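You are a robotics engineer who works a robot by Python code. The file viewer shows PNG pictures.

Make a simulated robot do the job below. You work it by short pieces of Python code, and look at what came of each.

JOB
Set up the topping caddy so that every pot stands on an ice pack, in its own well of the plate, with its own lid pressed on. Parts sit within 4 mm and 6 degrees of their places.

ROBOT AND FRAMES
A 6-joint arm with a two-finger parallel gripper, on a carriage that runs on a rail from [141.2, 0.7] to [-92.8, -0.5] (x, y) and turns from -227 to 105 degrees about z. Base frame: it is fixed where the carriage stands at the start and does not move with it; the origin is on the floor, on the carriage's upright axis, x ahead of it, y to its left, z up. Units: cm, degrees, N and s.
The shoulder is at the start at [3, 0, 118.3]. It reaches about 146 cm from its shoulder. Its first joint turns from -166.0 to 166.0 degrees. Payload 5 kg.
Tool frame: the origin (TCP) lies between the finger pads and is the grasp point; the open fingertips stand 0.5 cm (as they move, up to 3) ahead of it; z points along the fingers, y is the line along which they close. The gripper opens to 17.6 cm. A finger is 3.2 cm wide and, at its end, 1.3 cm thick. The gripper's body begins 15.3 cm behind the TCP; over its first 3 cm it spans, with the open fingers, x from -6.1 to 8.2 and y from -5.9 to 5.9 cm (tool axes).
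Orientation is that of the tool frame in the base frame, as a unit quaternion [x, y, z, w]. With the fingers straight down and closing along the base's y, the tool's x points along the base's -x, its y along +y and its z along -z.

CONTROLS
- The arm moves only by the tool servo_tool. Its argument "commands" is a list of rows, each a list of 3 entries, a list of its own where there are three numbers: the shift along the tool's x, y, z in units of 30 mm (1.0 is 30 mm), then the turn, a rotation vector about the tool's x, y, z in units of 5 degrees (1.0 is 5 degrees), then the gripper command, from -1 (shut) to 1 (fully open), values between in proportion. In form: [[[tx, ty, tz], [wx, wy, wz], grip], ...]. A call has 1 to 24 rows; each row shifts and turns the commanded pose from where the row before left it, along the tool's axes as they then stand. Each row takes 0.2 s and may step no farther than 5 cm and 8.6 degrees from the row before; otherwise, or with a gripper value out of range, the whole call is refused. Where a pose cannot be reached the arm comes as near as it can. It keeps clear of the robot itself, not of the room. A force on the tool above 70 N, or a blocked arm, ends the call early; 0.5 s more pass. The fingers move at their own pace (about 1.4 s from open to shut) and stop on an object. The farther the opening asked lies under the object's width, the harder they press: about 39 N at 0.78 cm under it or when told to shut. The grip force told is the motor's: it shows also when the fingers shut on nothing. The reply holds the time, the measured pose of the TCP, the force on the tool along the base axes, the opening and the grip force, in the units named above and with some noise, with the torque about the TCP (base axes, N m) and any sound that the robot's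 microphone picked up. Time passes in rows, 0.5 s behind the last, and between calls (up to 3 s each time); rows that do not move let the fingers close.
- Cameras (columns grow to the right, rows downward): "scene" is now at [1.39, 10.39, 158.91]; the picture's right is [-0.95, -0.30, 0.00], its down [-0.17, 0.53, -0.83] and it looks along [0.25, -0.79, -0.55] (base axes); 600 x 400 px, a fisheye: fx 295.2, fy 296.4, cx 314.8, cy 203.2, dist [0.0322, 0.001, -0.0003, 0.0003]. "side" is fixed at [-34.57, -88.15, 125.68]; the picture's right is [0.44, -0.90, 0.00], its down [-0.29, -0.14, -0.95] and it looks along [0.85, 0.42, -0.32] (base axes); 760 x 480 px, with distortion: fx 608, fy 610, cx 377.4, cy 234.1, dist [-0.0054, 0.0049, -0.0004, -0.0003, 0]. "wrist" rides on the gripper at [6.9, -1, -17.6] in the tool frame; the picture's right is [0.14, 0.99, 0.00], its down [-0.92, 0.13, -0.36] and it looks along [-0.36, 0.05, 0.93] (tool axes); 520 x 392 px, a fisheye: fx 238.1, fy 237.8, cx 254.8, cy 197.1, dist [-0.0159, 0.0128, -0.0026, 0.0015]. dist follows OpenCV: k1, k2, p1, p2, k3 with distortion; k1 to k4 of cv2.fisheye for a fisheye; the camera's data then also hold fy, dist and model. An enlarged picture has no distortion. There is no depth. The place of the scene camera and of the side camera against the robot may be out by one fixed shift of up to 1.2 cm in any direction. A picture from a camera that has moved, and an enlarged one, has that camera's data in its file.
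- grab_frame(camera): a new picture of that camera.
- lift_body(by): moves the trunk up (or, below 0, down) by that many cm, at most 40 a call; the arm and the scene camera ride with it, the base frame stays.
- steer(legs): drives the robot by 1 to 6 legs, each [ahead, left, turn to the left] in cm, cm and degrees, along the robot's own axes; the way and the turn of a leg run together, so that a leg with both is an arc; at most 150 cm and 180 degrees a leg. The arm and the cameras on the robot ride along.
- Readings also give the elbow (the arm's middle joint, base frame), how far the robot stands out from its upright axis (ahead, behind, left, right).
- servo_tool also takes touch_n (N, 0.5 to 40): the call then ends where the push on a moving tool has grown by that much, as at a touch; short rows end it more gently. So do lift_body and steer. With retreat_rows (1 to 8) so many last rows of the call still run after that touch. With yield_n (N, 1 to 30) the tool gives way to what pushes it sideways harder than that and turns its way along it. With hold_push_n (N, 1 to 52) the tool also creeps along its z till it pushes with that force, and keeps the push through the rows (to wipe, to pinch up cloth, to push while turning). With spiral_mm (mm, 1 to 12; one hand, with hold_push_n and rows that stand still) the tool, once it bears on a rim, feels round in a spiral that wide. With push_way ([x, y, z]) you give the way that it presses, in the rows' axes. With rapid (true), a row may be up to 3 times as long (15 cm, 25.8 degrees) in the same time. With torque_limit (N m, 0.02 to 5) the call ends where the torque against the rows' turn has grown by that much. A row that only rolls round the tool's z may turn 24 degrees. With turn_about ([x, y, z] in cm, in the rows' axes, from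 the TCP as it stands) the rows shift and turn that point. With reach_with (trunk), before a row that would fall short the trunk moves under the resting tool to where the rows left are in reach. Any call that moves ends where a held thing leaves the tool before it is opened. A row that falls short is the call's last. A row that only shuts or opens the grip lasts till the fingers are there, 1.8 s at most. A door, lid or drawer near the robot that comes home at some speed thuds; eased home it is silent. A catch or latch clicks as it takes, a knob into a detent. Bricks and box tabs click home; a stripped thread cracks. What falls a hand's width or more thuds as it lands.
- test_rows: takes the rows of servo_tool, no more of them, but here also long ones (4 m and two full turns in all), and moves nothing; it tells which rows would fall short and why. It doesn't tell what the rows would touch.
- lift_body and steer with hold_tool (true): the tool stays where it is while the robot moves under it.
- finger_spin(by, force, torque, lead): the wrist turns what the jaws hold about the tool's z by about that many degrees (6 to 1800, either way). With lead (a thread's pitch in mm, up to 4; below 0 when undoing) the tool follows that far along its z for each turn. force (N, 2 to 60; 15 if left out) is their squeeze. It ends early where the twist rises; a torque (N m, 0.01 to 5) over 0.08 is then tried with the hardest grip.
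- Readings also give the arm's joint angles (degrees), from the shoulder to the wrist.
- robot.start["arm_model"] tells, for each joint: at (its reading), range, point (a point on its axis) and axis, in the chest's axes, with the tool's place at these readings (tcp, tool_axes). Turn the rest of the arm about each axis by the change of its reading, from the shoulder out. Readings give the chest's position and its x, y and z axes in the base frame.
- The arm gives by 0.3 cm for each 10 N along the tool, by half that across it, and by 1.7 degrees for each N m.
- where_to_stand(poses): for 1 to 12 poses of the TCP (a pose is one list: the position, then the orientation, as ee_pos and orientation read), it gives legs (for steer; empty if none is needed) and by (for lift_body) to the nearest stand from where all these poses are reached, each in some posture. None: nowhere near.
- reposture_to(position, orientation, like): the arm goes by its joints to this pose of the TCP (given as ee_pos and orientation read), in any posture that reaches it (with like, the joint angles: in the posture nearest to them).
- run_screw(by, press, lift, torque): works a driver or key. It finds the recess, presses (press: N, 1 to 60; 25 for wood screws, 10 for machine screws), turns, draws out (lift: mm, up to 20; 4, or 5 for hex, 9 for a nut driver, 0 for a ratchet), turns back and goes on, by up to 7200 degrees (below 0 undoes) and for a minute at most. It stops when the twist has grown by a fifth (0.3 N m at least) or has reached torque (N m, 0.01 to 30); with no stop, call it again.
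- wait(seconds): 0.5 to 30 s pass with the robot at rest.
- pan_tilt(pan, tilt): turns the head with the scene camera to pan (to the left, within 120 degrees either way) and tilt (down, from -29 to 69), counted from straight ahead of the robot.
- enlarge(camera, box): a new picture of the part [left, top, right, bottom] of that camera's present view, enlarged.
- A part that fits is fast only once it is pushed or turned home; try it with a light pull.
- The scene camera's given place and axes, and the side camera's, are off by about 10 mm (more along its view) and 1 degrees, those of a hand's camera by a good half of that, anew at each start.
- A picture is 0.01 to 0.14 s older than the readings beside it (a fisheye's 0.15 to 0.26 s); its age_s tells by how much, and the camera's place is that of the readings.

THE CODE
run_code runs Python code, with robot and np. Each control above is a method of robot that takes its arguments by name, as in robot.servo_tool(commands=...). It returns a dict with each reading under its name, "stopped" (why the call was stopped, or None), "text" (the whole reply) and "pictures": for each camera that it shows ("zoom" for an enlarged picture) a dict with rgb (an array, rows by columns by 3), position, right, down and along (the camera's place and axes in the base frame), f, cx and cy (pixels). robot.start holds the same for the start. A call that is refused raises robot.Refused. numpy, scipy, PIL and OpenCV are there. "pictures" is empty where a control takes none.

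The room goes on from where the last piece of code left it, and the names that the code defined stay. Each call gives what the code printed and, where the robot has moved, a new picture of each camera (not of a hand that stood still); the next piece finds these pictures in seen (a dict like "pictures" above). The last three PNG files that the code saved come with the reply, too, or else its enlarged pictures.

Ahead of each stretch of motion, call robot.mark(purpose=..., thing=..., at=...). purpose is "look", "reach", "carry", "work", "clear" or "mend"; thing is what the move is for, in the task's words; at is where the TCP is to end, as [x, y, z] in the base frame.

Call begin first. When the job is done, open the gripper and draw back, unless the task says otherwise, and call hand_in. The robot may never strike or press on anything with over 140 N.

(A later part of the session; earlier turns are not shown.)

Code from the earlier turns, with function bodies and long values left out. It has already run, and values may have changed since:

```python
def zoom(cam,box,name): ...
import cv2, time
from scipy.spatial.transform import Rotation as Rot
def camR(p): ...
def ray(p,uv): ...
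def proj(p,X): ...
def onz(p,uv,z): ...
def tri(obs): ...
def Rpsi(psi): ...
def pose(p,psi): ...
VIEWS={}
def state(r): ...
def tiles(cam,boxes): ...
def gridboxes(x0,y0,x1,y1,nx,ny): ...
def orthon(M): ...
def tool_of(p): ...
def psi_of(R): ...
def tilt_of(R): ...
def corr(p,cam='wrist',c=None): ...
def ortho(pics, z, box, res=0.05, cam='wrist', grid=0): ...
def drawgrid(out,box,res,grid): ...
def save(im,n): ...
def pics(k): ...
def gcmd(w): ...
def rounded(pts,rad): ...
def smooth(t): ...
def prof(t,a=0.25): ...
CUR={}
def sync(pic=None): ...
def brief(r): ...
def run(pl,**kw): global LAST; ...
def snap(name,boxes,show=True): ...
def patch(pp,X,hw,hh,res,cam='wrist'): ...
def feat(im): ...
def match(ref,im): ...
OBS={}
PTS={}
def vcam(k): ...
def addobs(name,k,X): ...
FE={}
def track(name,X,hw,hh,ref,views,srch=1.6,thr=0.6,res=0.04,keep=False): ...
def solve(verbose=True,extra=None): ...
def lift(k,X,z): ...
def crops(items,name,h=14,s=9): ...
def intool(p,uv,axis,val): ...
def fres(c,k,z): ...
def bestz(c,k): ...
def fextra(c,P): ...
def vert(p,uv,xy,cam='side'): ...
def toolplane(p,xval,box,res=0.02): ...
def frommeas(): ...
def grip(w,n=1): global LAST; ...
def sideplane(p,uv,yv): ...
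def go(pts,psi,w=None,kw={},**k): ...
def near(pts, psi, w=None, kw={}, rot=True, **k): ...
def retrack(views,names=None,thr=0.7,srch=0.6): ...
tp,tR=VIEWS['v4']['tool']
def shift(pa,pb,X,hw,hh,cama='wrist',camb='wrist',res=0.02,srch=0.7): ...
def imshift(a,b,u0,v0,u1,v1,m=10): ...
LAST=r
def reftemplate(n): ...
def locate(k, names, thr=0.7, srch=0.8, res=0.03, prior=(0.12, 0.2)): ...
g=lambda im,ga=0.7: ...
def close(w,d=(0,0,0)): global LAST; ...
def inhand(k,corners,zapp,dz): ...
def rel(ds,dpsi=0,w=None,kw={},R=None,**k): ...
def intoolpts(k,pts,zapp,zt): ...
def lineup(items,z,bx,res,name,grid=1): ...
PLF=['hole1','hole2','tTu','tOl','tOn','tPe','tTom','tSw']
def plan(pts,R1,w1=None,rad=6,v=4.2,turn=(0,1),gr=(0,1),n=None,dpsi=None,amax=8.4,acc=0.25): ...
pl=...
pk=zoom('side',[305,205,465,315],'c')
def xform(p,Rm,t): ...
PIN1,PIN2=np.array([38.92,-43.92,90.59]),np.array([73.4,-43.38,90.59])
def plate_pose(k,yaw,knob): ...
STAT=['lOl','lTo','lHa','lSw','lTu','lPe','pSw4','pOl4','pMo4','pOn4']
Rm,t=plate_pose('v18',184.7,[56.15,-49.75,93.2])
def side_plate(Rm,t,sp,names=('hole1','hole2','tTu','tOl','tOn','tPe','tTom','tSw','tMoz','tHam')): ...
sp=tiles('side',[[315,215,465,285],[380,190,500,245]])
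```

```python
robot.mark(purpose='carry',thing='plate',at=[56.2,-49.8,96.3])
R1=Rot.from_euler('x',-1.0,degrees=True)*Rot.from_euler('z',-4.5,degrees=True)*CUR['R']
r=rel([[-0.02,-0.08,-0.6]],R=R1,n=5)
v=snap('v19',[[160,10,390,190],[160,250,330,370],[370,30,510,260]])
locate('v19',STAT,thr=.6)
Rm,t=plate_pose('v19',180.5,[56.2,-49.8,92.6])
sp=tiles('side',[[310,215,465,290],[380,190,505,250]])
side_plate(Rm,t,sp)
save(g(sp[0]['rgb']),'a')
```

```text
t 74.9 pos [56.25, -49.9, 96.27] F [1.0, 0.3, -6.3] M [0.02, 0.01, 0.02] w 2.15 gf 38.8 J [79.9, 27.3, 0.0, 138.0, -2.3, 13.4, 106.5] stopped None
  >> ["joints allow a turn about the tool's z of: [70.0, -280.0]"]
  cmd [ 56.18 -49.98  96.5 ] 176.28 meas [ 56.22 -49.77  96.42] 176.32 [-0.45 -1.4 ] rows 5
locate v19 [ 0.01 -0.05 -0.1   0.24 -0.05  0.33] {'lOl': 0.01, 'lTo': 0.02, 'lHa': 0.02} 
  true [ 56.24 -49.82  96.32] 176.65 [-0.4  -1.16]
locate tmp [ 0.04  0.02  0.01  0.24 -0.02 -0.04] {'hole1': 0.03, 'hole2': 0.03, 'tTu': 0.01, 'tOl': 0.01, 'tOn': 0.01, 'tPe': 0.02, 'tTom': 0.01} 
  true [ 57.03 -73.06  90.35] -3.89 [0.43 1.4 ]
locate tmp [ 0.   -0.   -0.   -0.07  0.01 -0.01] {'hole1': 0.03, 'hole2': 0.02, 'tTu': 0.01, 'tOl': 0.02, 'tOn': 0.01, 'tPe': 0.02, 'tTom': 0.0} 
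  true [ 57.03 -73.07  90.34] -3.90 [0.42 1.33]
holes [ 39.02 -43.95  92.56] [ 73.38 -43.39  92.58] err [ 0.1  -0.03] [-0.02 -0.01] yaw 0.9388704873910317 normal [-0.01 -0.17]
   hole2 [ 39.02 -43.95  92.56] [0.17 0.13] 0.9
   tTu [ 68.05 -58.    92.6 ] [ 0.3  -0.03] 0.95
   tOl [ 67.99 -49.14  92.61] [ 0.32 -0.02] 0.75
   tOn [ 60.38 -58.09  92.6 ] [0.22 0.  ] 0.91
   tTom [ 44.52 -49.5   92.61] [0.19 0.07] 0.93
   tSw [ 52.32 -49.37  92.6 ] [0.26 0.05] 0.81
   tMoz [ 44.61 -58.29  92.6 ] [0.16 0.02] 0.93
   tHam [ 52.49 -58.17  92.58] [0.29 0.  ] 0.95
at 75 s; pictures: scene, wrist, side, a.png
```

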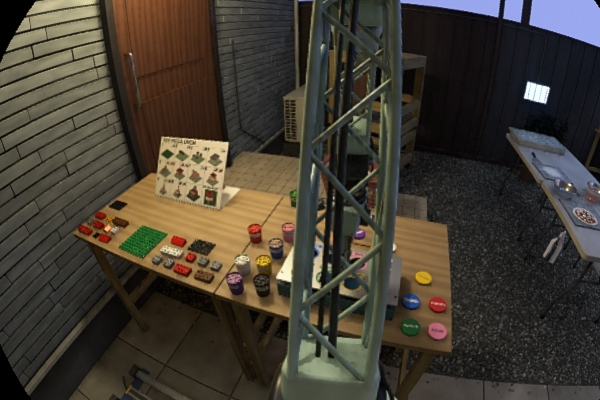

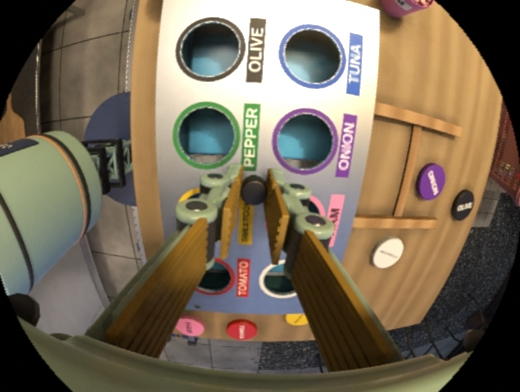

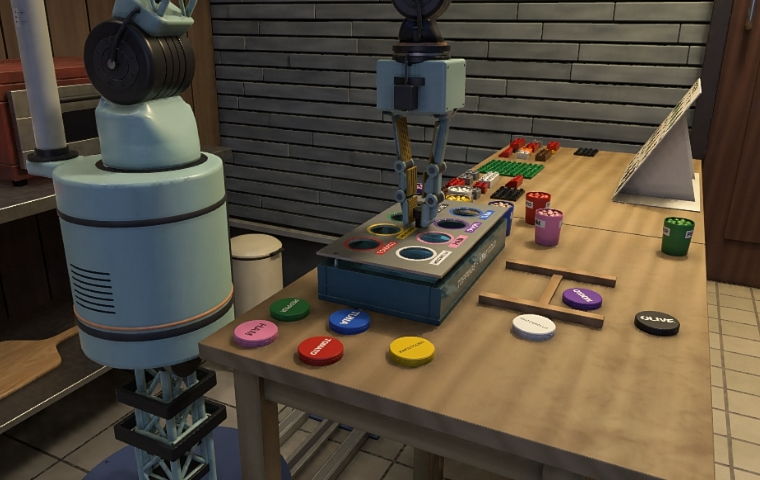

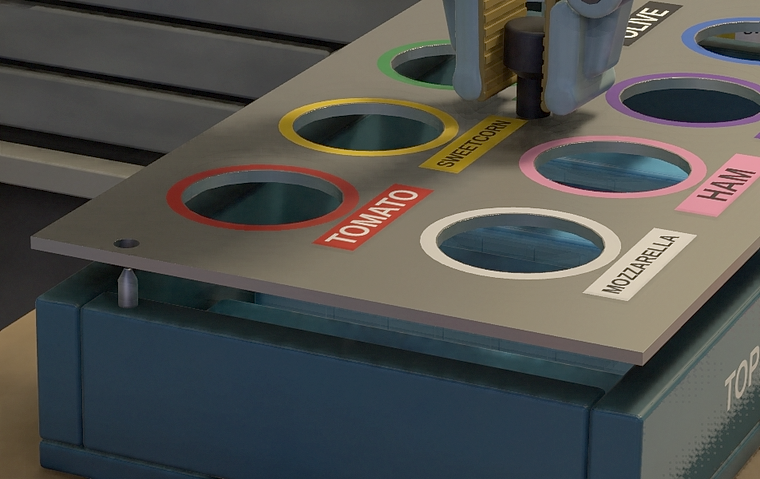

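```python
robot.mark(purpose='carry',thing='plate',at=[56.2,-49.8,94.75])
r=rel([[-0.02,0.04,-0.3],[-0.02,0.04,-1.95]],dpsi=0.12,n=7,rad=0.1,turn=(0,0.4),kw=dict(touch_n=9))
sp=tiles('side',[[310,225,465,300],[380,195,510,255]])
save(g(sp[0]['rgb']),'a'); save(g(sp[1]['rgb']),'b')
```

```text
t 77.0 pos [56.25, -49.71, 94.72] F [-0.6, -0.6, -5.3] M [0.06, 0.03, 0.01] w 2.15 gf 38.6 J [80.0, 29.0, 0.0, 138.4, -2.4, 11.4, 106.3] stopped stopped in row 7: the force on the tool changed by as much as was asked; the commanded pose now lies on the row's line, as far along as the tool got
  >> ["joints allow a turn about the tool's z of: [70.0, -280.0]", "stopped in row 7: the force on the tool changed by as much as was asked; the commanded pose now lies on the row's line, as far along as the tool got"]
  cmd [ 56.16 -49.94  94.55] 176.40 meas [ 56.16 -49.83  94.93] 176.48 [-0.33 -1.32] rows 7
  cmd now [ 56.16 -49.94  95.  ]
at 77 s; pictures: scene, wrist, side, a.png, b.png
```

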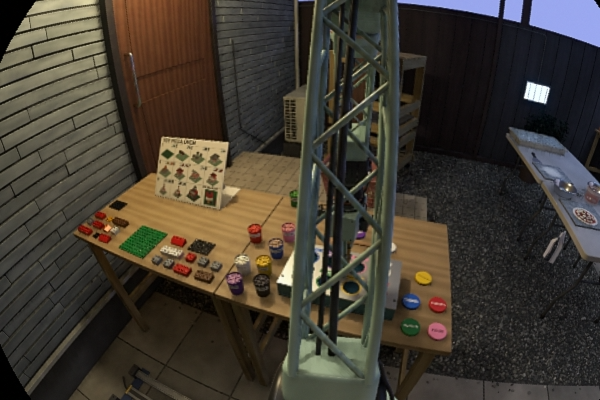

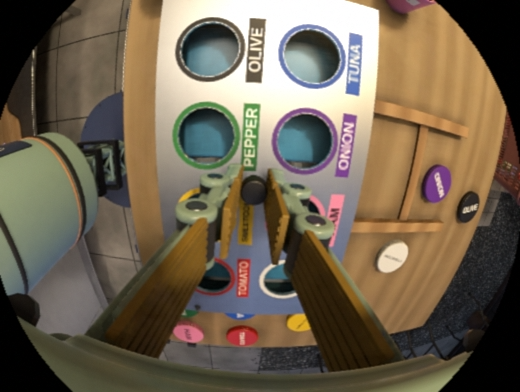

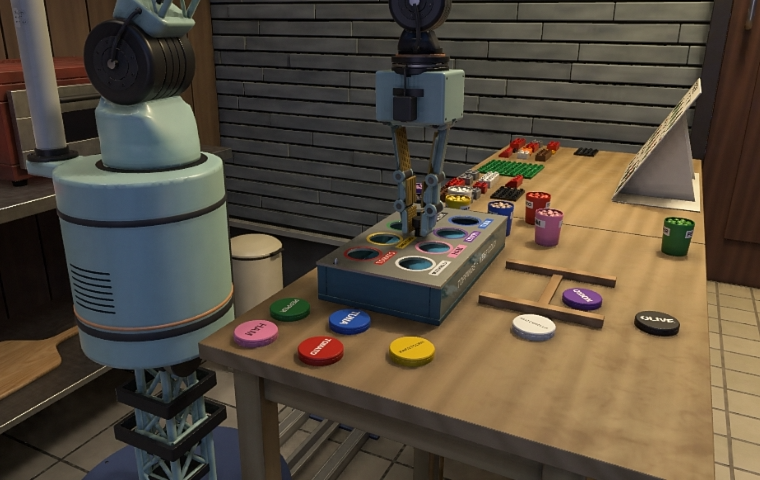

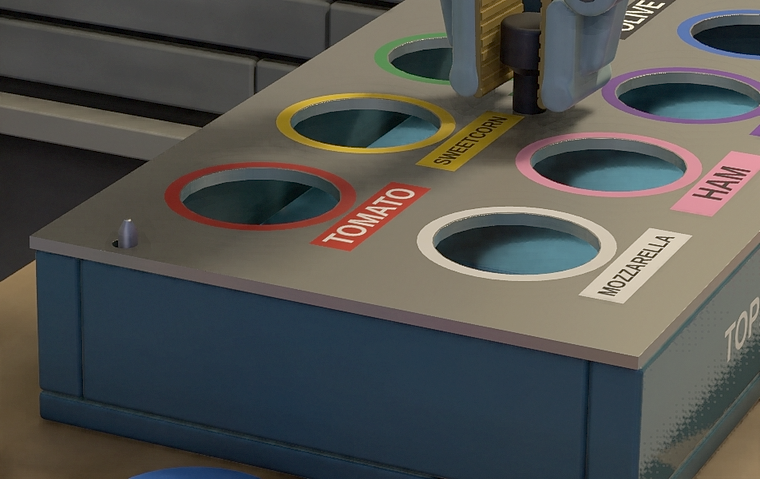

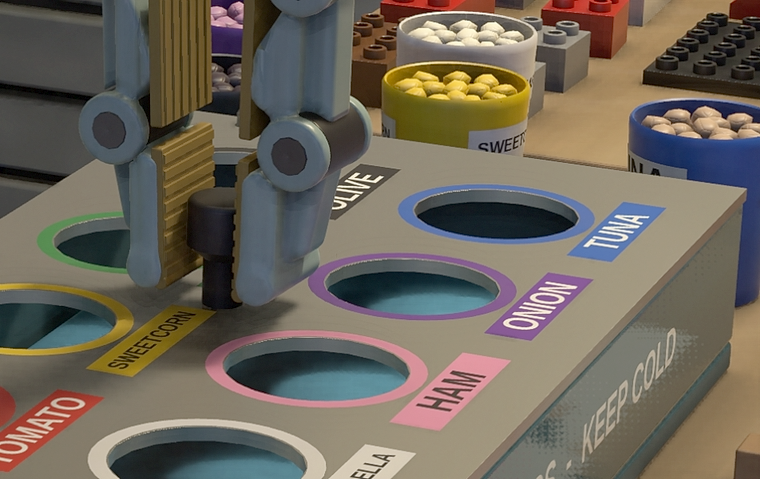

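```python
robot.mark(purpose='clear',thing='plate',at=[56.2,-49.8,94.8])
r=grip(3.6)
v=snap('v20',[[140,10,390,190],[160,250,330,370],[370,30,510,260]])
locate('v20',STAT,thr=.6)
Rm,t=plate_pose('v20',180.5,[56.2,-49.8,91.0])
bx=[74,98,-72,-33]
save(np.hstack([g(ortho(pics(k),90.8,bx,0.05,grid=1)) for k in('v4','v1')]),'a')
save(np.hstack([g(ortho(pics(k),90.8,[74,98,-93,-52],0.05,grid=1)) for k in('v2','v8')]),'b')
pp=zoom('side',[515,180,585,255],'c')
```

```text
t 77.5 pos [56.25, -49.73, 94.72] F [-0.2, -0.2, 0.1] M [0.02, 0.0, -0.02] w 3.63 gf 0.5 J [80.0, 29.0, 0.0, 138.4, -2.4, 11.3, 106.4] stopped None
  >> ['mean force: [-0.04, 0.13, -1.1]', "joints allow a turn about the tool's z of: [70.0, -280.0]"]
  meas [ 56.17 -49.85  94.94] 176.47 [-0.32 -1.35]
locate v20 [ 0.    0.01 -0.1   0.05 -0.07 -0.07] {'lOl': 0.01, 'lTo': 0.01, 'lHa': 0.0, 'lSw': 0.01} 
  true [ 56.17 -49.84  94.84] 176.40 [-0.26 -1.3 ]
locate tmp [-0.03 -0.   -0.09  0.33 -0.16  0.12] {'tTu': 0.01, 'tOl': 0.0, 'tOn': 0.01, 'tPe': 0.01, 'tTom': 0.01} 
  true [ 57.02 -73.06  90.37] -3.98 [0.42 1.63]
locate tmp [-0.   -0.02 -0.02  0.2  -0.06 -0.01] {'tTu': 0.0, 'tOl': 0.0, 'tOn': 0.0, 'tPe': 0.0, 'tTom': 0.0} 
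  true [ 57.02 -73.09  90.34] -4.00 [0.49 1.83]
holes [ 38.97 -43.92  91.05] [ 73.33 -43.45  91.2 ] err [ 0.05 -0.  ] [-0.07 -0.07] yaw 0.7865966398775551 normal [-0.22 -0.53]
c (479, 760, 3) {'position': array([-34.57, -88.15, 125.68]), 'right': array([ 0.44, -0.9 ,  0.  ]), 'down': array([-0.29, -0.14, -0.95]), 'along': array([ 0.85,  0.42, -0.32]), 'f': 3893.4, 'cx': -726.3, 'cy': 345.4, 'age_s': 0.086}
at 78 s; pictures: scene, wrist, side, a.png, b.png, c.png
```

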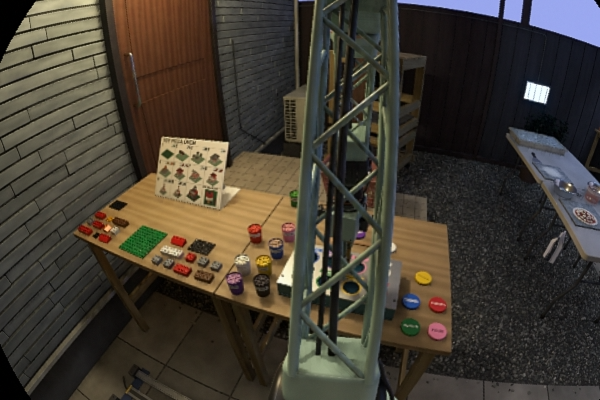

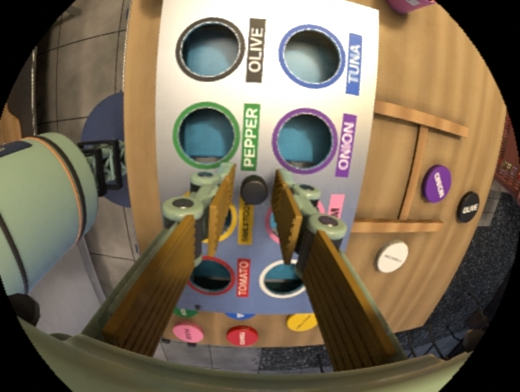

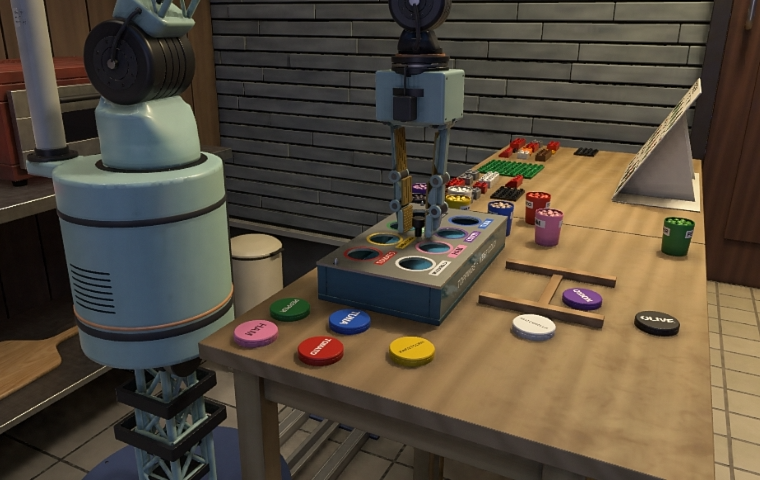

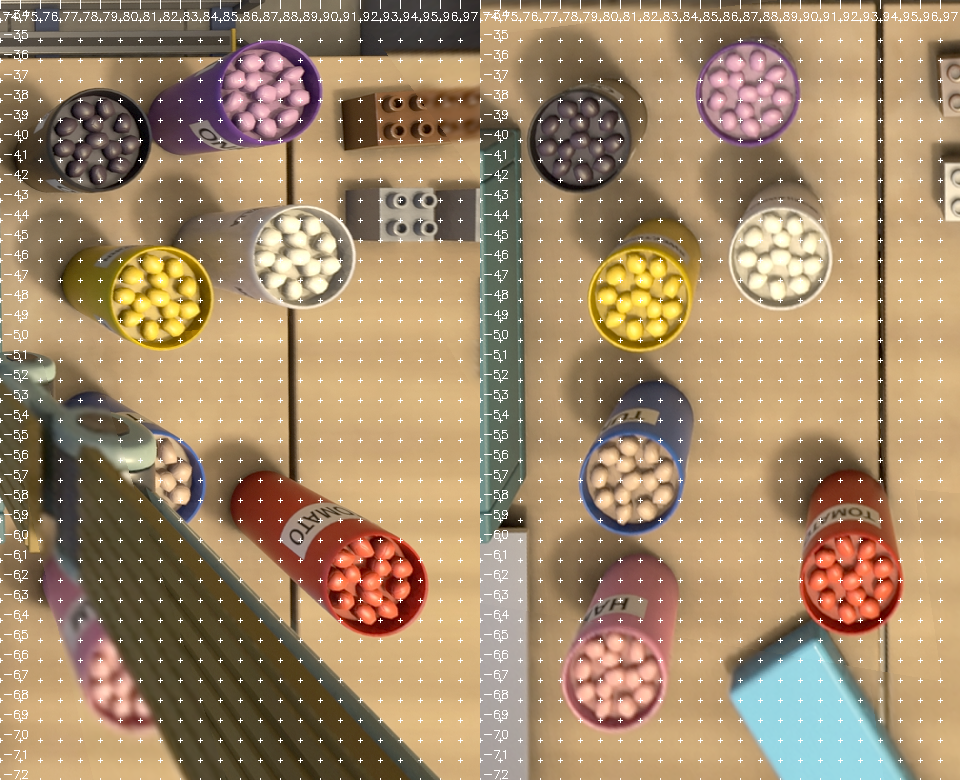

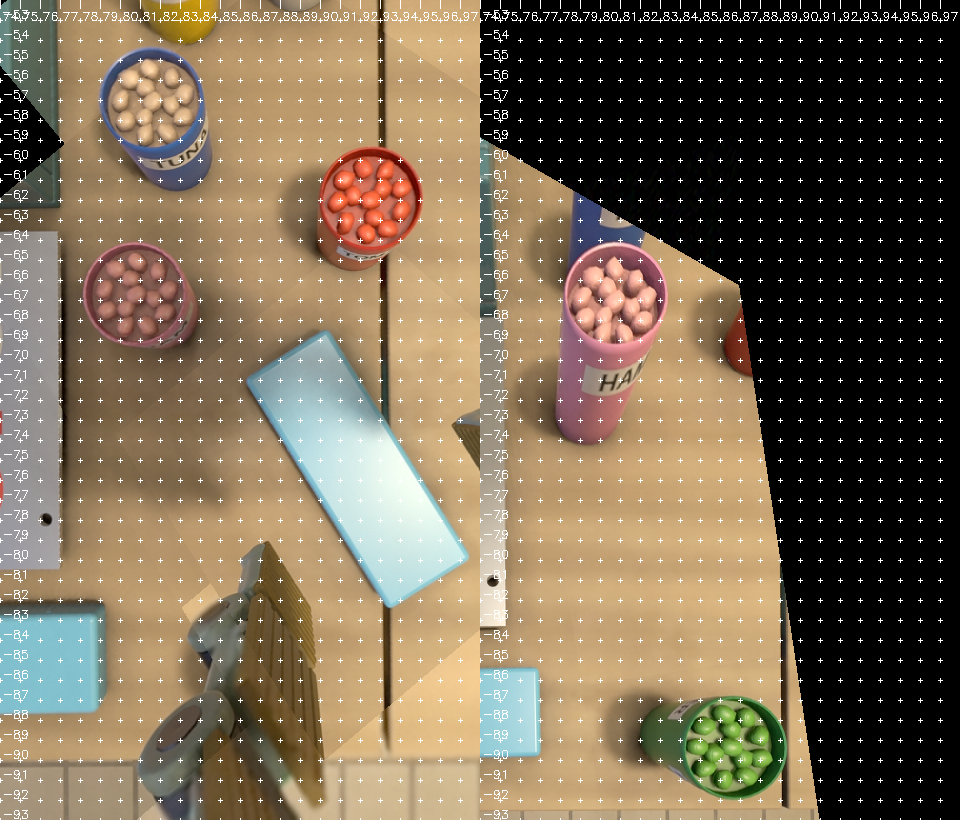

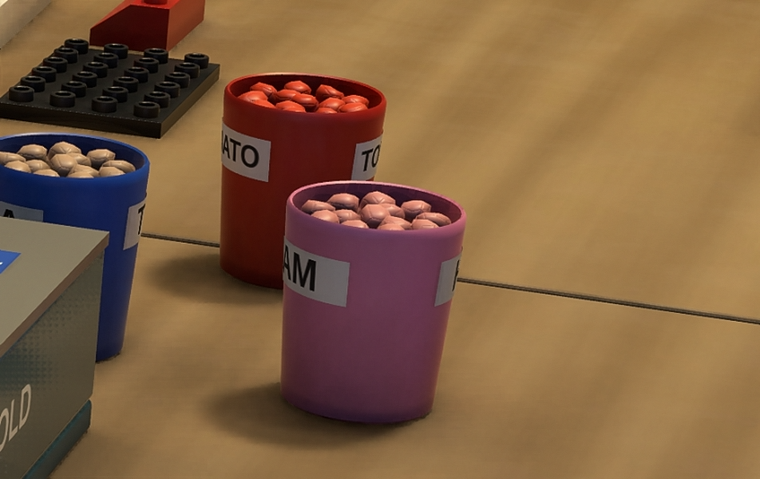

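```python
PR=Rot.from_euler('z',180.39,degrees=True)
Pt=np.array([56.15,-43.68,90.97])-PR.apply((PTS['hole1']+PTS['hole2'])/2)
print(PR.apply(PTS['hole2'])+Pt,PR.apply(PTS['hole1'])+Pt)
for n,X in dict(rTu=[45.32,-68.64],rOn=[53.12,-68.62],rOl=[45.36,-77.48]).items():
    FE[n]=dict(hw=3.2,hh=3.2,ref='v16'); PTS[n]=np.array(X+[86.63]); OBS[n]={}; addobs(n,'v16',PTS[n])
NEWF=[]
for n in ['tTu','tOl','tOn','tPe','tTom','tSw','tMoz','tHam']:
    ref=FE[n]['ref']; k='P_'+ref
    if k not in VIEWS: VIEWS[k]=dict(wrist=xform(VIEWS[ref]['wrist'],PR,Pt),tiles=[xform(x,PR,Pt) for x in VIEWS[ref]['tiles']])
    FE[n+'N']=dict(FE[n],ref=k); OBS[n+'N']={k:OBS[n][ref]}; PTS[n+'N']=PR.apply(PTS[n])+Pt; NEWF.append(n+'N')
W0=dict(tuna=[45.32,-68.64],onion=[53.13,-68.6],ham=[60.95,-68.56],mozzarella=[68.76,-68.51],olive=[45.37,-77.47],pepper=[53.18,-77.42],sweetcorn=[60.99,-77.37],tomato=[68.81,-77.33])
WELL={k:(PR.apply(w+[86.62])+Pt)[:2] for k,w in W0.items()}; print(WELL)
POT=dict(olive=[79.0,-39.98],onion=[87.48,-37.65],sweetcorn=[82.05,-47.92],mozzarella=[89.12,-45.87],tuna=[81.6,-57.03],ham=[80.72,-66.78],tomato=[92.63,-62.05],pepper=[86.8,-89.33])
OFF=np.array([-0.03,0.1,-0.1])
def reachpot(n,z=92.55,w=6.2):
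    x,y=POT[n]; c=CUR['p']+OFF
    robot.mark(purpose='reach',thing=n+' pot',at=[x,y,z])
    return go([[c[0],c[1],101],[x,y,101],[x,y,z]],-180,w,rad=3.5,v=3.8,turn=(0.2,0.8),gr=(0.3,0.6))
r=reachpot('olive')
v=snap('v21',[[200,110,320,250],[290,20,440,200],[150,220,400,350]])
locate('v21',NEWF+['pSw4','pMo4','pOn4','pTun18'],thr=.62)
save(g(ortho(pics('v21'),90.8,[58,93,-58,-32],0.035,grid=1)),'a')
pp=zoom('side',[385,150,465,225],'c')
```

```text
[ 38.97 -43.91  90.96] [ 73.33 -43.45  90.98]
{'tuna': array([ 67.91, -54.16]), 'onion': array([ 60.1 , -54.26]), 'ham': array([ 52.28, -54.35]), 'mozzarella': array([ 44.47, -54.45]), 'olive': array([ 67.8 , -45.33]), 'pepper': array([ 59.99, -45.44]), 'sweetcorn': array([ 52.18, -45.54]), 'tomato': array([ 44.36, -45.63])}
t 80.6 pos [79.05, -39.95, 92.26] F [-0.8, 0.8, -0.3] M [0.01, 0.01, -0.02] w 6.15 gf 0.0 J [52.0, 32.0, 0.0, 137.4, 0.2, 10.8, 128.4] stopped None
  >> ["joints allow a turn about the tool's z of: [40.0, -300.0]"]
  cmd [ 79.03 -40.08  92.65] -180.00 meas [ 79.08 -39.93  92.32] 179.90 [-0.24  0.2 ] rows 13
locate v21 [-0.03  0.02 -0.02  0.07  0.07  0.02] {'tTuN': 0.01, 'tOlN': 0.01, 'tPeN': 0.02} 
  true [ 79.05 -39.91  92.29] 179.92 [-0.31  0.27]
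c (479, 760, 3) {'position': array([-34.57, -88.15, 125.68]), 'right': array([ 0.44, -0.9 ,  0.  ]), 'down': array([-0.29, -0.14, -0.95]), 'along': array([ 0.85,  0.42, -0.32]), 'f': 3893.4, 'cx': 75.0, 'cy': 536.9, 'age_s': 0.076}
at 81 s; pictures: scene, wrist, side, a.png, c.png
```

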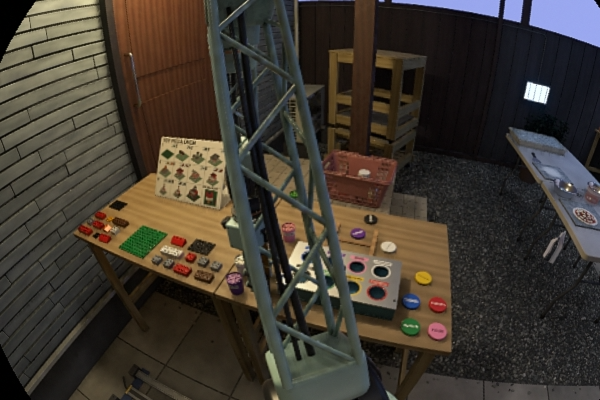

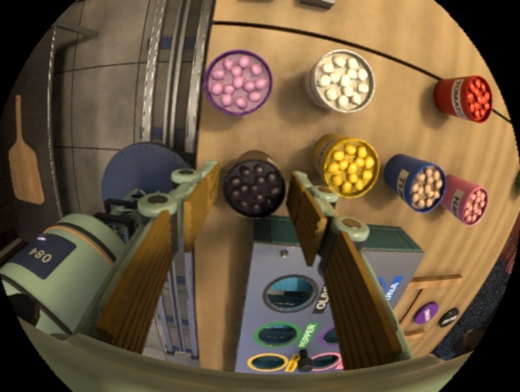

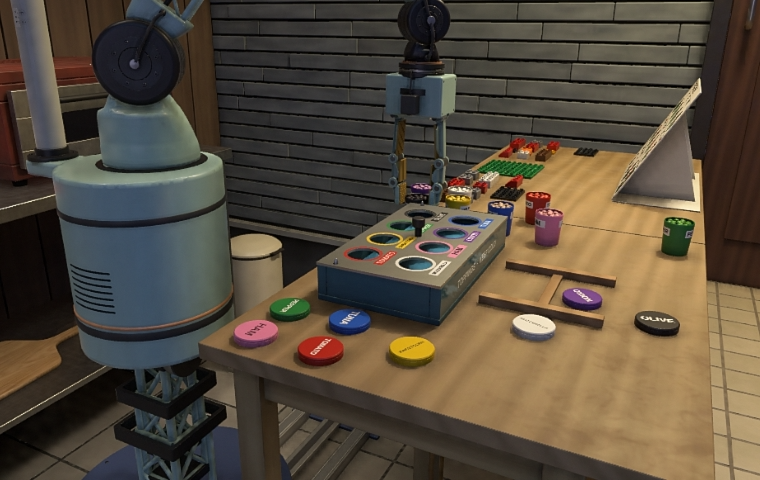

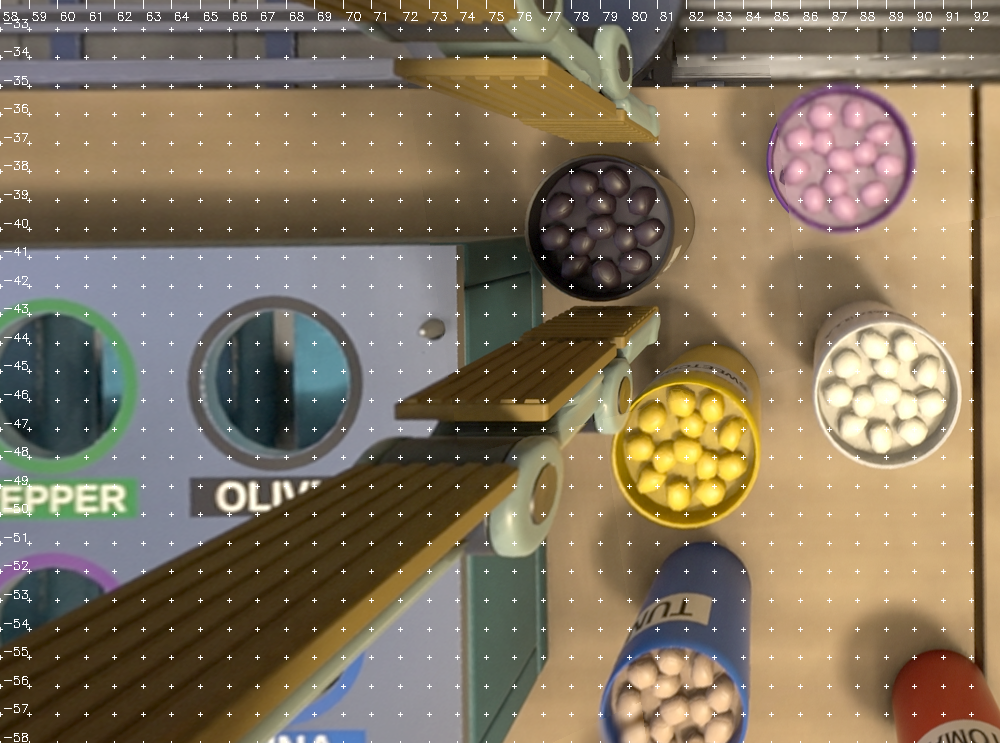

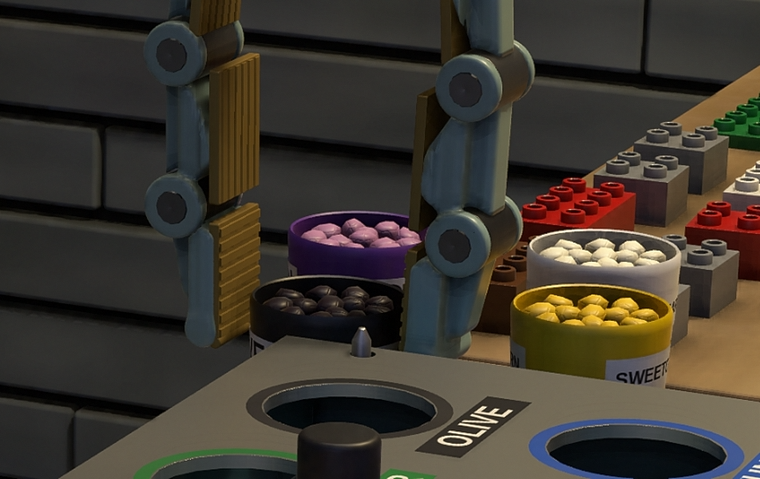

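```python
RT=Rot.from_euler('y',-0.2,degrees=True)*Rot.from_euler('x',-0.22,degrees=True)*Rpsi(-180); print(tilt_of(RT))
OFF=np.array([0.0,0.15,-0.3])
r=close(4.75)
assert 4.9<r['grip_width']<5.4 and r['grip_force']>8
def carrypot(n,zg):
    x,y=WELL[n]; c=CUR['p']+OFF; h=zg-84.75
    robot.mark(purpose='carry',thing=n+' pot',at=[x,y,91.9+h])
    return go([[c[0],c[1],96+h],[x,y,96+h],[x,y,91.9+h]],RT,rad=3,v=3.0)
r=carrypot('olive',92.3)
v=snap('v22',[[200,130,320,250],[280,60,440,220],[150,220,400,350]])
locate('v22',NEWF+['pSw4','pMo4','pOn4','pTun18'],thr=.62)
tp=v['tool'][0]
save(np.hstack([g(ortho(pics('v22'),tp[2]-1.5,[tp[0]-5,tp[0]+5,tp[1]-5,tp[1]+5],0.02,grid=1)),g(ortho(pics('v22'),90.97,[tp[0]-5,tp[0]+5,tp[1]-5,tp[1]+5],0.02,grid=1))]),'a')
pp=zoom('side',[385,150,475,230],'c')
```

```text
[ 0.2  -0.22]
t 81.1 pos [79.04, -39.95, 92.28] F [0.1, -0.5, 1.0] M [-0.01, 0.02, 0.01] w 5.04 gf 7.5 J [52.0, 32.0, 0.0, 137.4, 0.2, 10.8, 128.4] stopped None
  >> ['mean force: [0.31, -0.06, 0.44]', "joints allow a turn about the tool's z of: [40.0, -300.0]"]
  meas [ 79.07 -39.93  92.33] 179.90 [-0.21  0.18]
Traceback (most recent call last):
  File "code53", line 5, in <module>
    assert 4.9<r['grip_width']<5.4 and r['grip_force']>8
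           ^^^^^^^^^^^^^^^^^^^^^^^^^^^^^^^^^^^^^^^^^^^^^
AssertionError
at 81 s; pictures: scene, wrist, side
```

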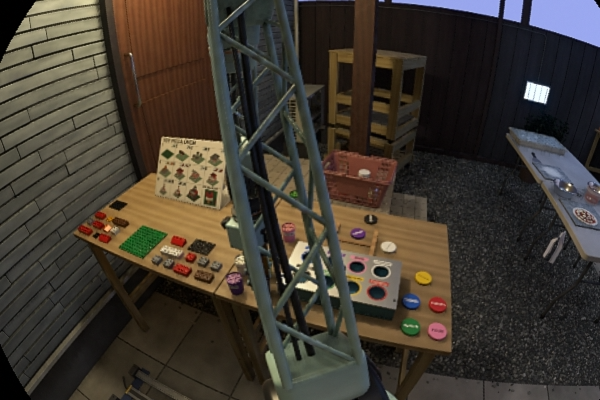

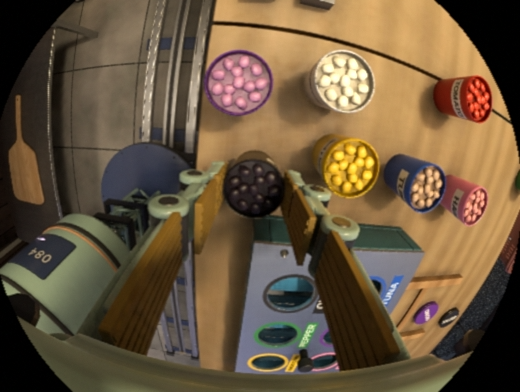

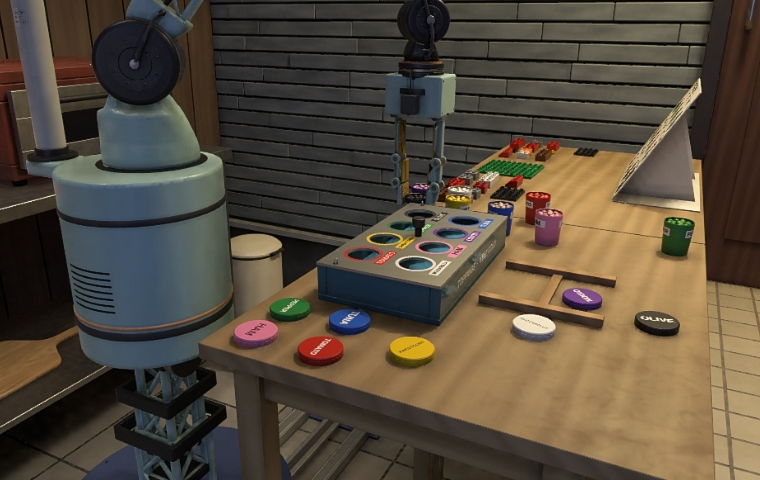

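```python
def carrypot(n,zg):
    x,y=WELL[n]; c=CUR['p']+OFF; h=zg-84.75
    robot.mark(purpose='carry',thing=n+' pot',at=[x,y,91.9+h])
    return go([[c[0],c[1],96+h],[x,y,96+h],[x,y,91.9+h]],RT,rad=3,v=3.0)
CUR['w']=4.42
r=carrypot('olive',92.3)
v=snap('v22',[[200,130,320,250],[280,60,440,220],[150,220,400,350]])
locate('v22',NEWF+['pSw4','pMo4','pOn4','pTun18'],thr=.62)
tp=v['tool'][0]
save(np.hstack([g(ortho(pics('v22'),tp[2]-1.5,[tp[0]-5,tp[0]+5,tp[1]-5,tp[1]+5],0.02,grid=1)),g(ortho(pics('v22'),90.97,[tp[0]-5,tp[0]+5,tp[1]-5,tp[1]+5],0.02,grid=1))]),'a')
pp=zoom('side',[385,150,475,230],'c')
```

```text
t 84.0 pos [67.84, -45.2, 99.26] F [0.2, -0.7, -0.1] M [-0.03, 0.0, 0.0] w 5.04 gf 24.7 J [66.1, 24.1, 0.0, 137.2, 0.2, 18.7, 114.1] stopped None
  >> ["joints allow a turn about the tool's z of: [60.0, -280.0]"]
  cmd [ 67.8  -45.48  99.75] -180.00 meas [ 67.91 -45.32  99.43] -179.92 [-0.11  0.  ] rows 12
locate v22 [-0.03  0.   -0.03  0.04  0.09 -0.05] {'tTuN': 0.01, 'tPeN': 0.01, 'tTomN': 0.0, 'tMozN': 0.0, 'pSw4': 0.01} 
  true [ 67.88 -45.32  99.4 ] -179.96 [-0.2   0.04]
c (479, 760, 3) {'position': array([-34.57, -88.15, 125.68]), 'right': array([ 0.44, -0.9 ,  0.  ]), 'down': array([-0.29, -0.14, -0.95]), 'along': array([ 0.85,  0.42, -0.32]), 'f': 3652.1, 'cx': 63.9, 'cy': 503.6, 'age_s': 0.101}
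at 84 s; pictures: scene, wrist, side, a.png, c.png
```

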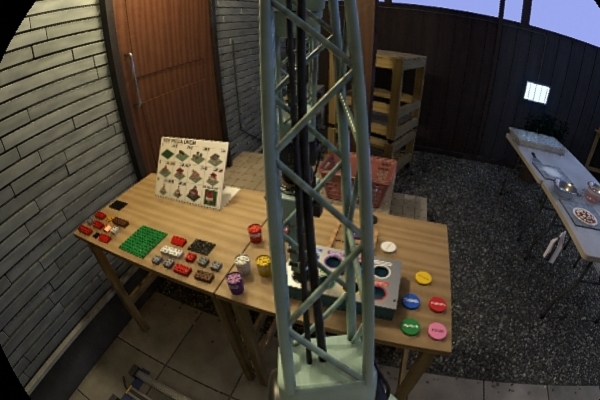

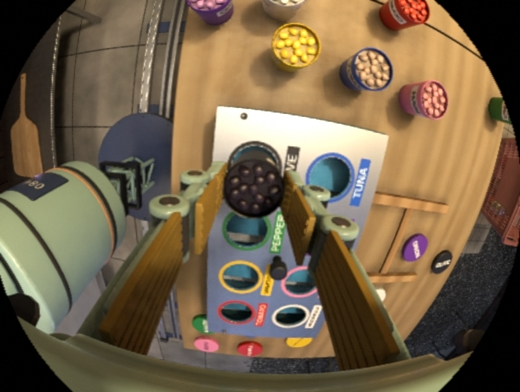

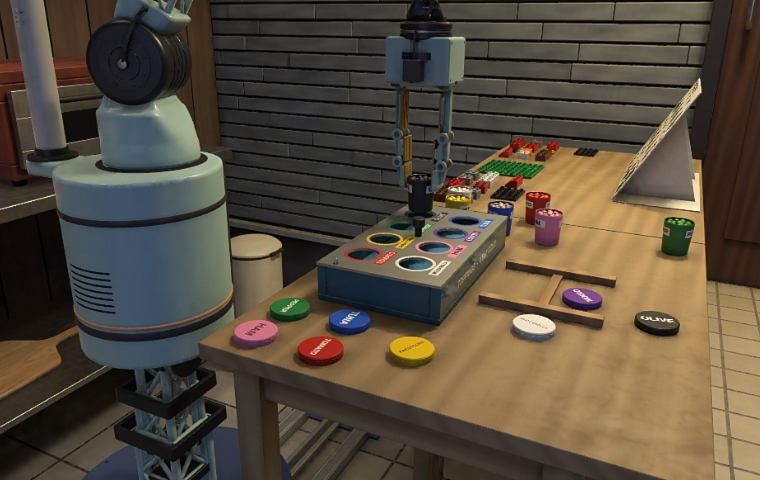

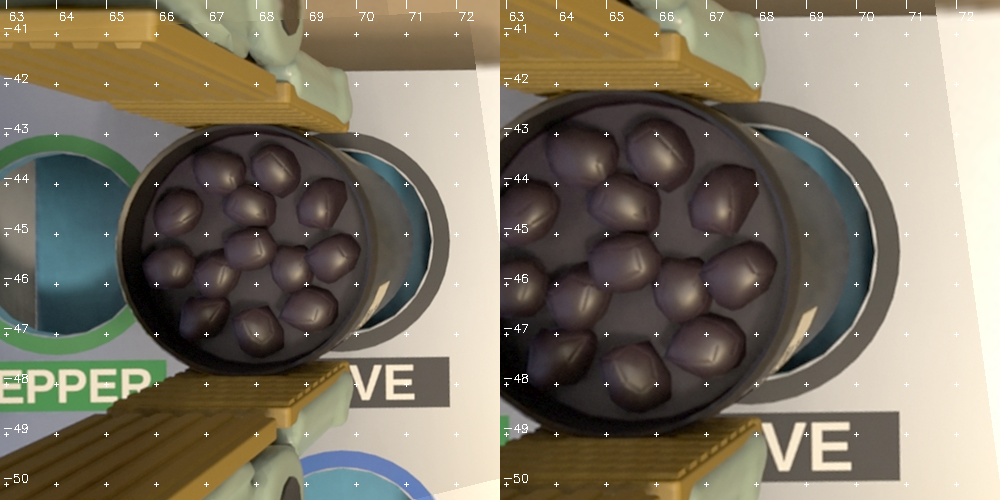

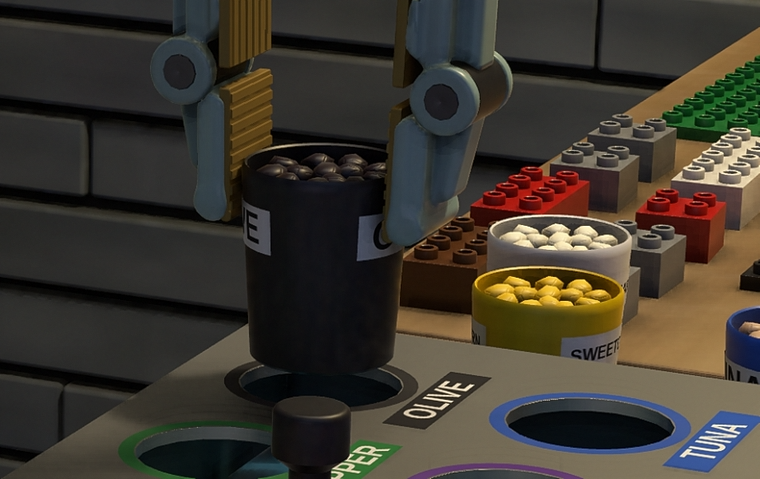

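```python
def lowerpot(n,d=(0,0),dz=4.45):
    robot.mark(purpose='carry',thing=n+' pot',at=[WELL[n][0],WELL[n][1],float(CUR['meas'][2]-4.15)])
    return rel([[d[0],d[1],-0.6],[d[0],d[1],-dz]],v=0.75,rad=0.2,kw=dict(touch_n=4))
r=lowerpot('olive')
pp=zoom('side',[385,160,475,240],'c')
```

```text
t 86.6 pos [67.89, -45.44, 95.22] F [0.3, -0.2, 0.9] M [0.02, -0.06, -0.04] w 5.04 gf 25.0 J [66.2, 28.4, 0.0, 138.2, 0.4, 13.4, 113.8] stopped stopped in row 8: the force on the tool changed by as much as was asked; the commanded pose now lies on the row's line, as far along as the tool got
  >> ["joints allow a turn about the tool's z of: [60.0, -280.0]", "stopped in row 8: the force on the tool changed by as much as was asked; the commanded pose now lies on the row's line, as far along as the tool got"]
  cmd [ 67.8  -45.48  95.3 ] -180.00 meas [ 67.89 -45.45  95.49] -179.95 [-0.06  0.11] rows 8
  cmd now [ 67.8  -45.48  95.8 ]
c (479, 760, 3) {'position': array([-34.57, -88.15, 125.68]), 'right': array([ 0.44, -0.9 ,  0.  ]), 'down': array([-0.29, -0.14, -0.95]), 'along': array([ 0.85,  0.42, -0.32]), 'f': 3652.1, 'cx': 63.9, 'cy': 443.8, 'age_s': 0.087}
at 87 s; pictures: scene, wrist, side, c.png
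```

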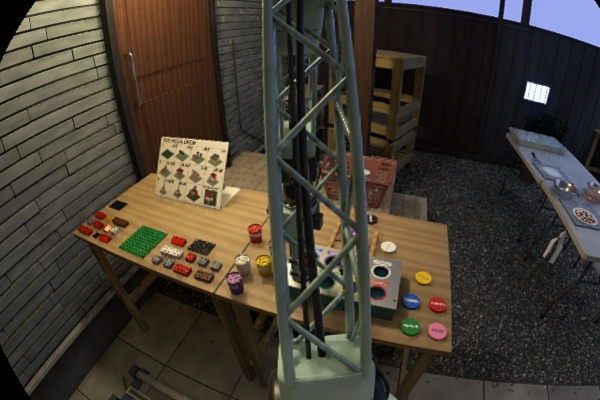

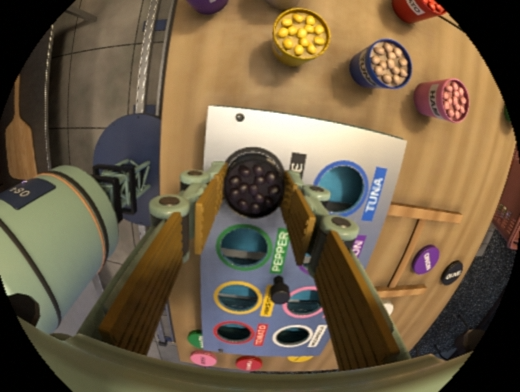

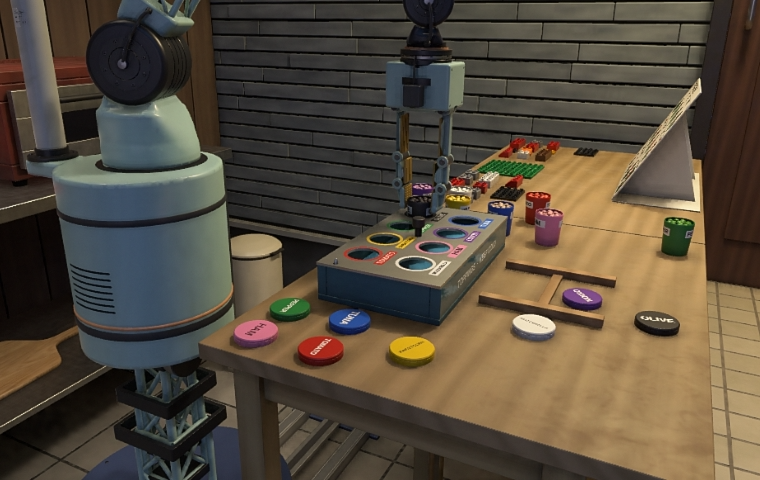

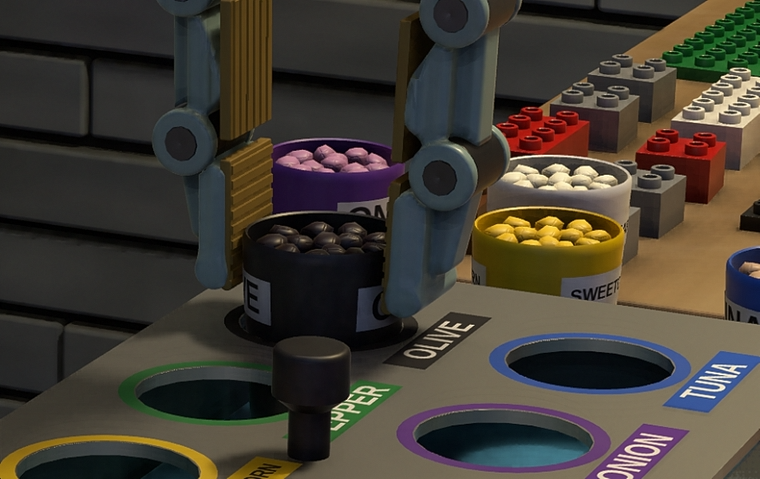

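```python
def sync(pic=None):
    p=robot.grab_frame(camera='wrist')['pictures']['wrist'] if pic is None else pic
    a,CUR['Rmeas']=tool_of(p); CUR['meas']=(a+np.array(LAST['ee_pos'])+[0,0,0.08])/2; return p
def circ(pp,c,z,radii,srch=0.5,res=0.02,cam='wrist',angs=None,name=None):
    h=max(radii)+srch+0.3; box=[c[0]-h,c[0]+h,c[1]-h,c[1]+h]
    im=ortho(pp,z,box,res,cam); f=cv2.GaussianBlur(g(im,0.6).astype(np.float32),(0,0),1.5)
    gx=cv2.Sobel(f,cv2.CV_32F,1,0); gy=cv2.Sobel(f,cv2.CV_32F,0,1)
    A=np.radians(np.arange(0,360,3) if angs is None else angs); ca,sa=np.cos(A),np.sin(A)
    from scipy.ndimage import map_coordinates as mc
    def score(x,y,dr=0):
        s=0
        for r in radii:
            u=(x+(r+dr)*ca-box[0])/res; w=(box[3]-(y+(r+dr)*sa))/res
            e=np.sqrt(sum((mc(gx[...,k],[w,u],order=1)*ca-mc(gy[...,k],[w,u],order=1)*sa)**2 for k in range(3)))
            s+=np.sqrt(e).mean()
        return s
    G=np.arange(-srch,srch+.01,0.05)
    best=max((score(c[0]+a,c[1]+b),c[0]+a,c[1]+b) for a in G for b in G)
    from scipy.optimize import minimize
    s=minimize(lambda x:-score(*x),[best[1],best[2],0],method='Nelder-Mead',options=dict(initial_simplex=np.array([best[1],best[2],0])+np.r_[np.zeros((1,3)),0.03*np.eye(3)],xatol=.003,fatol=1e-3))
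    x,y,dr=s.x; im=g(im)
    for a in np.radians(np.arange(0,360,10)):
        cv2.circle(im,(int(round((x+(radii[0]+dr)*np.cos(a)-box[0])/res)),int(round((box[3]-y-(radii[0]+dr)*np.sin(a))/res))),1,(0,255,255),-1)
    return np.array([x,y]),radii[0]+dr,im
def upd(a=0.6):
    global OFF
    OFF=(1-a)*OFF+a*(CUR['meas']-CUR['p']); print('  OFF',OFF)
def reachpot(n,z=92.45,w=6.2):
    x,y=POT[n]; c=CUR['p']+OFF
    robot.mark(purpose='reach',thing=n+' pot',at=[x,y,z])
    r=go([[c[0],c[1],101.5],[x,y,101.5],[x,y,z]],RT,w,rad=3,v=4.0,gr=(0.3,0.6)); upd()
    v=snap('a_'+n,[[205,135,305,235]]); tp=v['tool'][0]
    c,rr,im=circ(pics('a_'+n),tp[:2],90.8,[2.55,2.38]); print('rim',c,rr,'minus tool',c-tp[:2])
    return c-tp[:2],im
def release(n,w=6.1):
    robot.mark(purpose='clear',thing=n,at=CUR['meas'].tolist()); return grip(w)
CUR['p'][2]=95.68
release('olive pot')
d,im=reachpot('onion'); save(im,'a')
```

```text
t 87.4 pos [67.88, -45.43, 95.21] F [0.0, -0.4, 0.2] M [-0.02, 0.02, 0.0] w 6.09 gf 0.0 J [66.2, 28.4, 0.0, 138.2, 0.4, 13.4, 113.8] stopped None
  >> ['mean force: [-0.06, 0.15, 0.21]', "joints allow a turn about the tool's z of: [60.0, -280.0]"]
  meas [ 67.89 -45.44  95.38] -179.95 [-0.07  0.12]
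t 90.2 pos [87.47, -37.84, 92.4] F [0.5, 0.0, -1.0] M [-0.05, 0.02, 0.0] w 6.09 gf 0.1 J [43.8, 33.2, 0.0, 132.5, 0.3, 14.4, 136.2] stopped None
  >> ["joints allow a turn about the tool's z of: [30.0, -310.0]"]
  cmd [ 87.48 -37.8   92.75] -180.00 meas [ 87.43 -37.74  92.52] -179.94 [-0.12  0.13] rows 12
  OFF [-0.03  0.09 -0.26]
rim [ 87.45 -37.54] 2.55224941758593 minus tool [0.05 0.11]
at 90 s; pictures: scene, wrist, side, a.png
```

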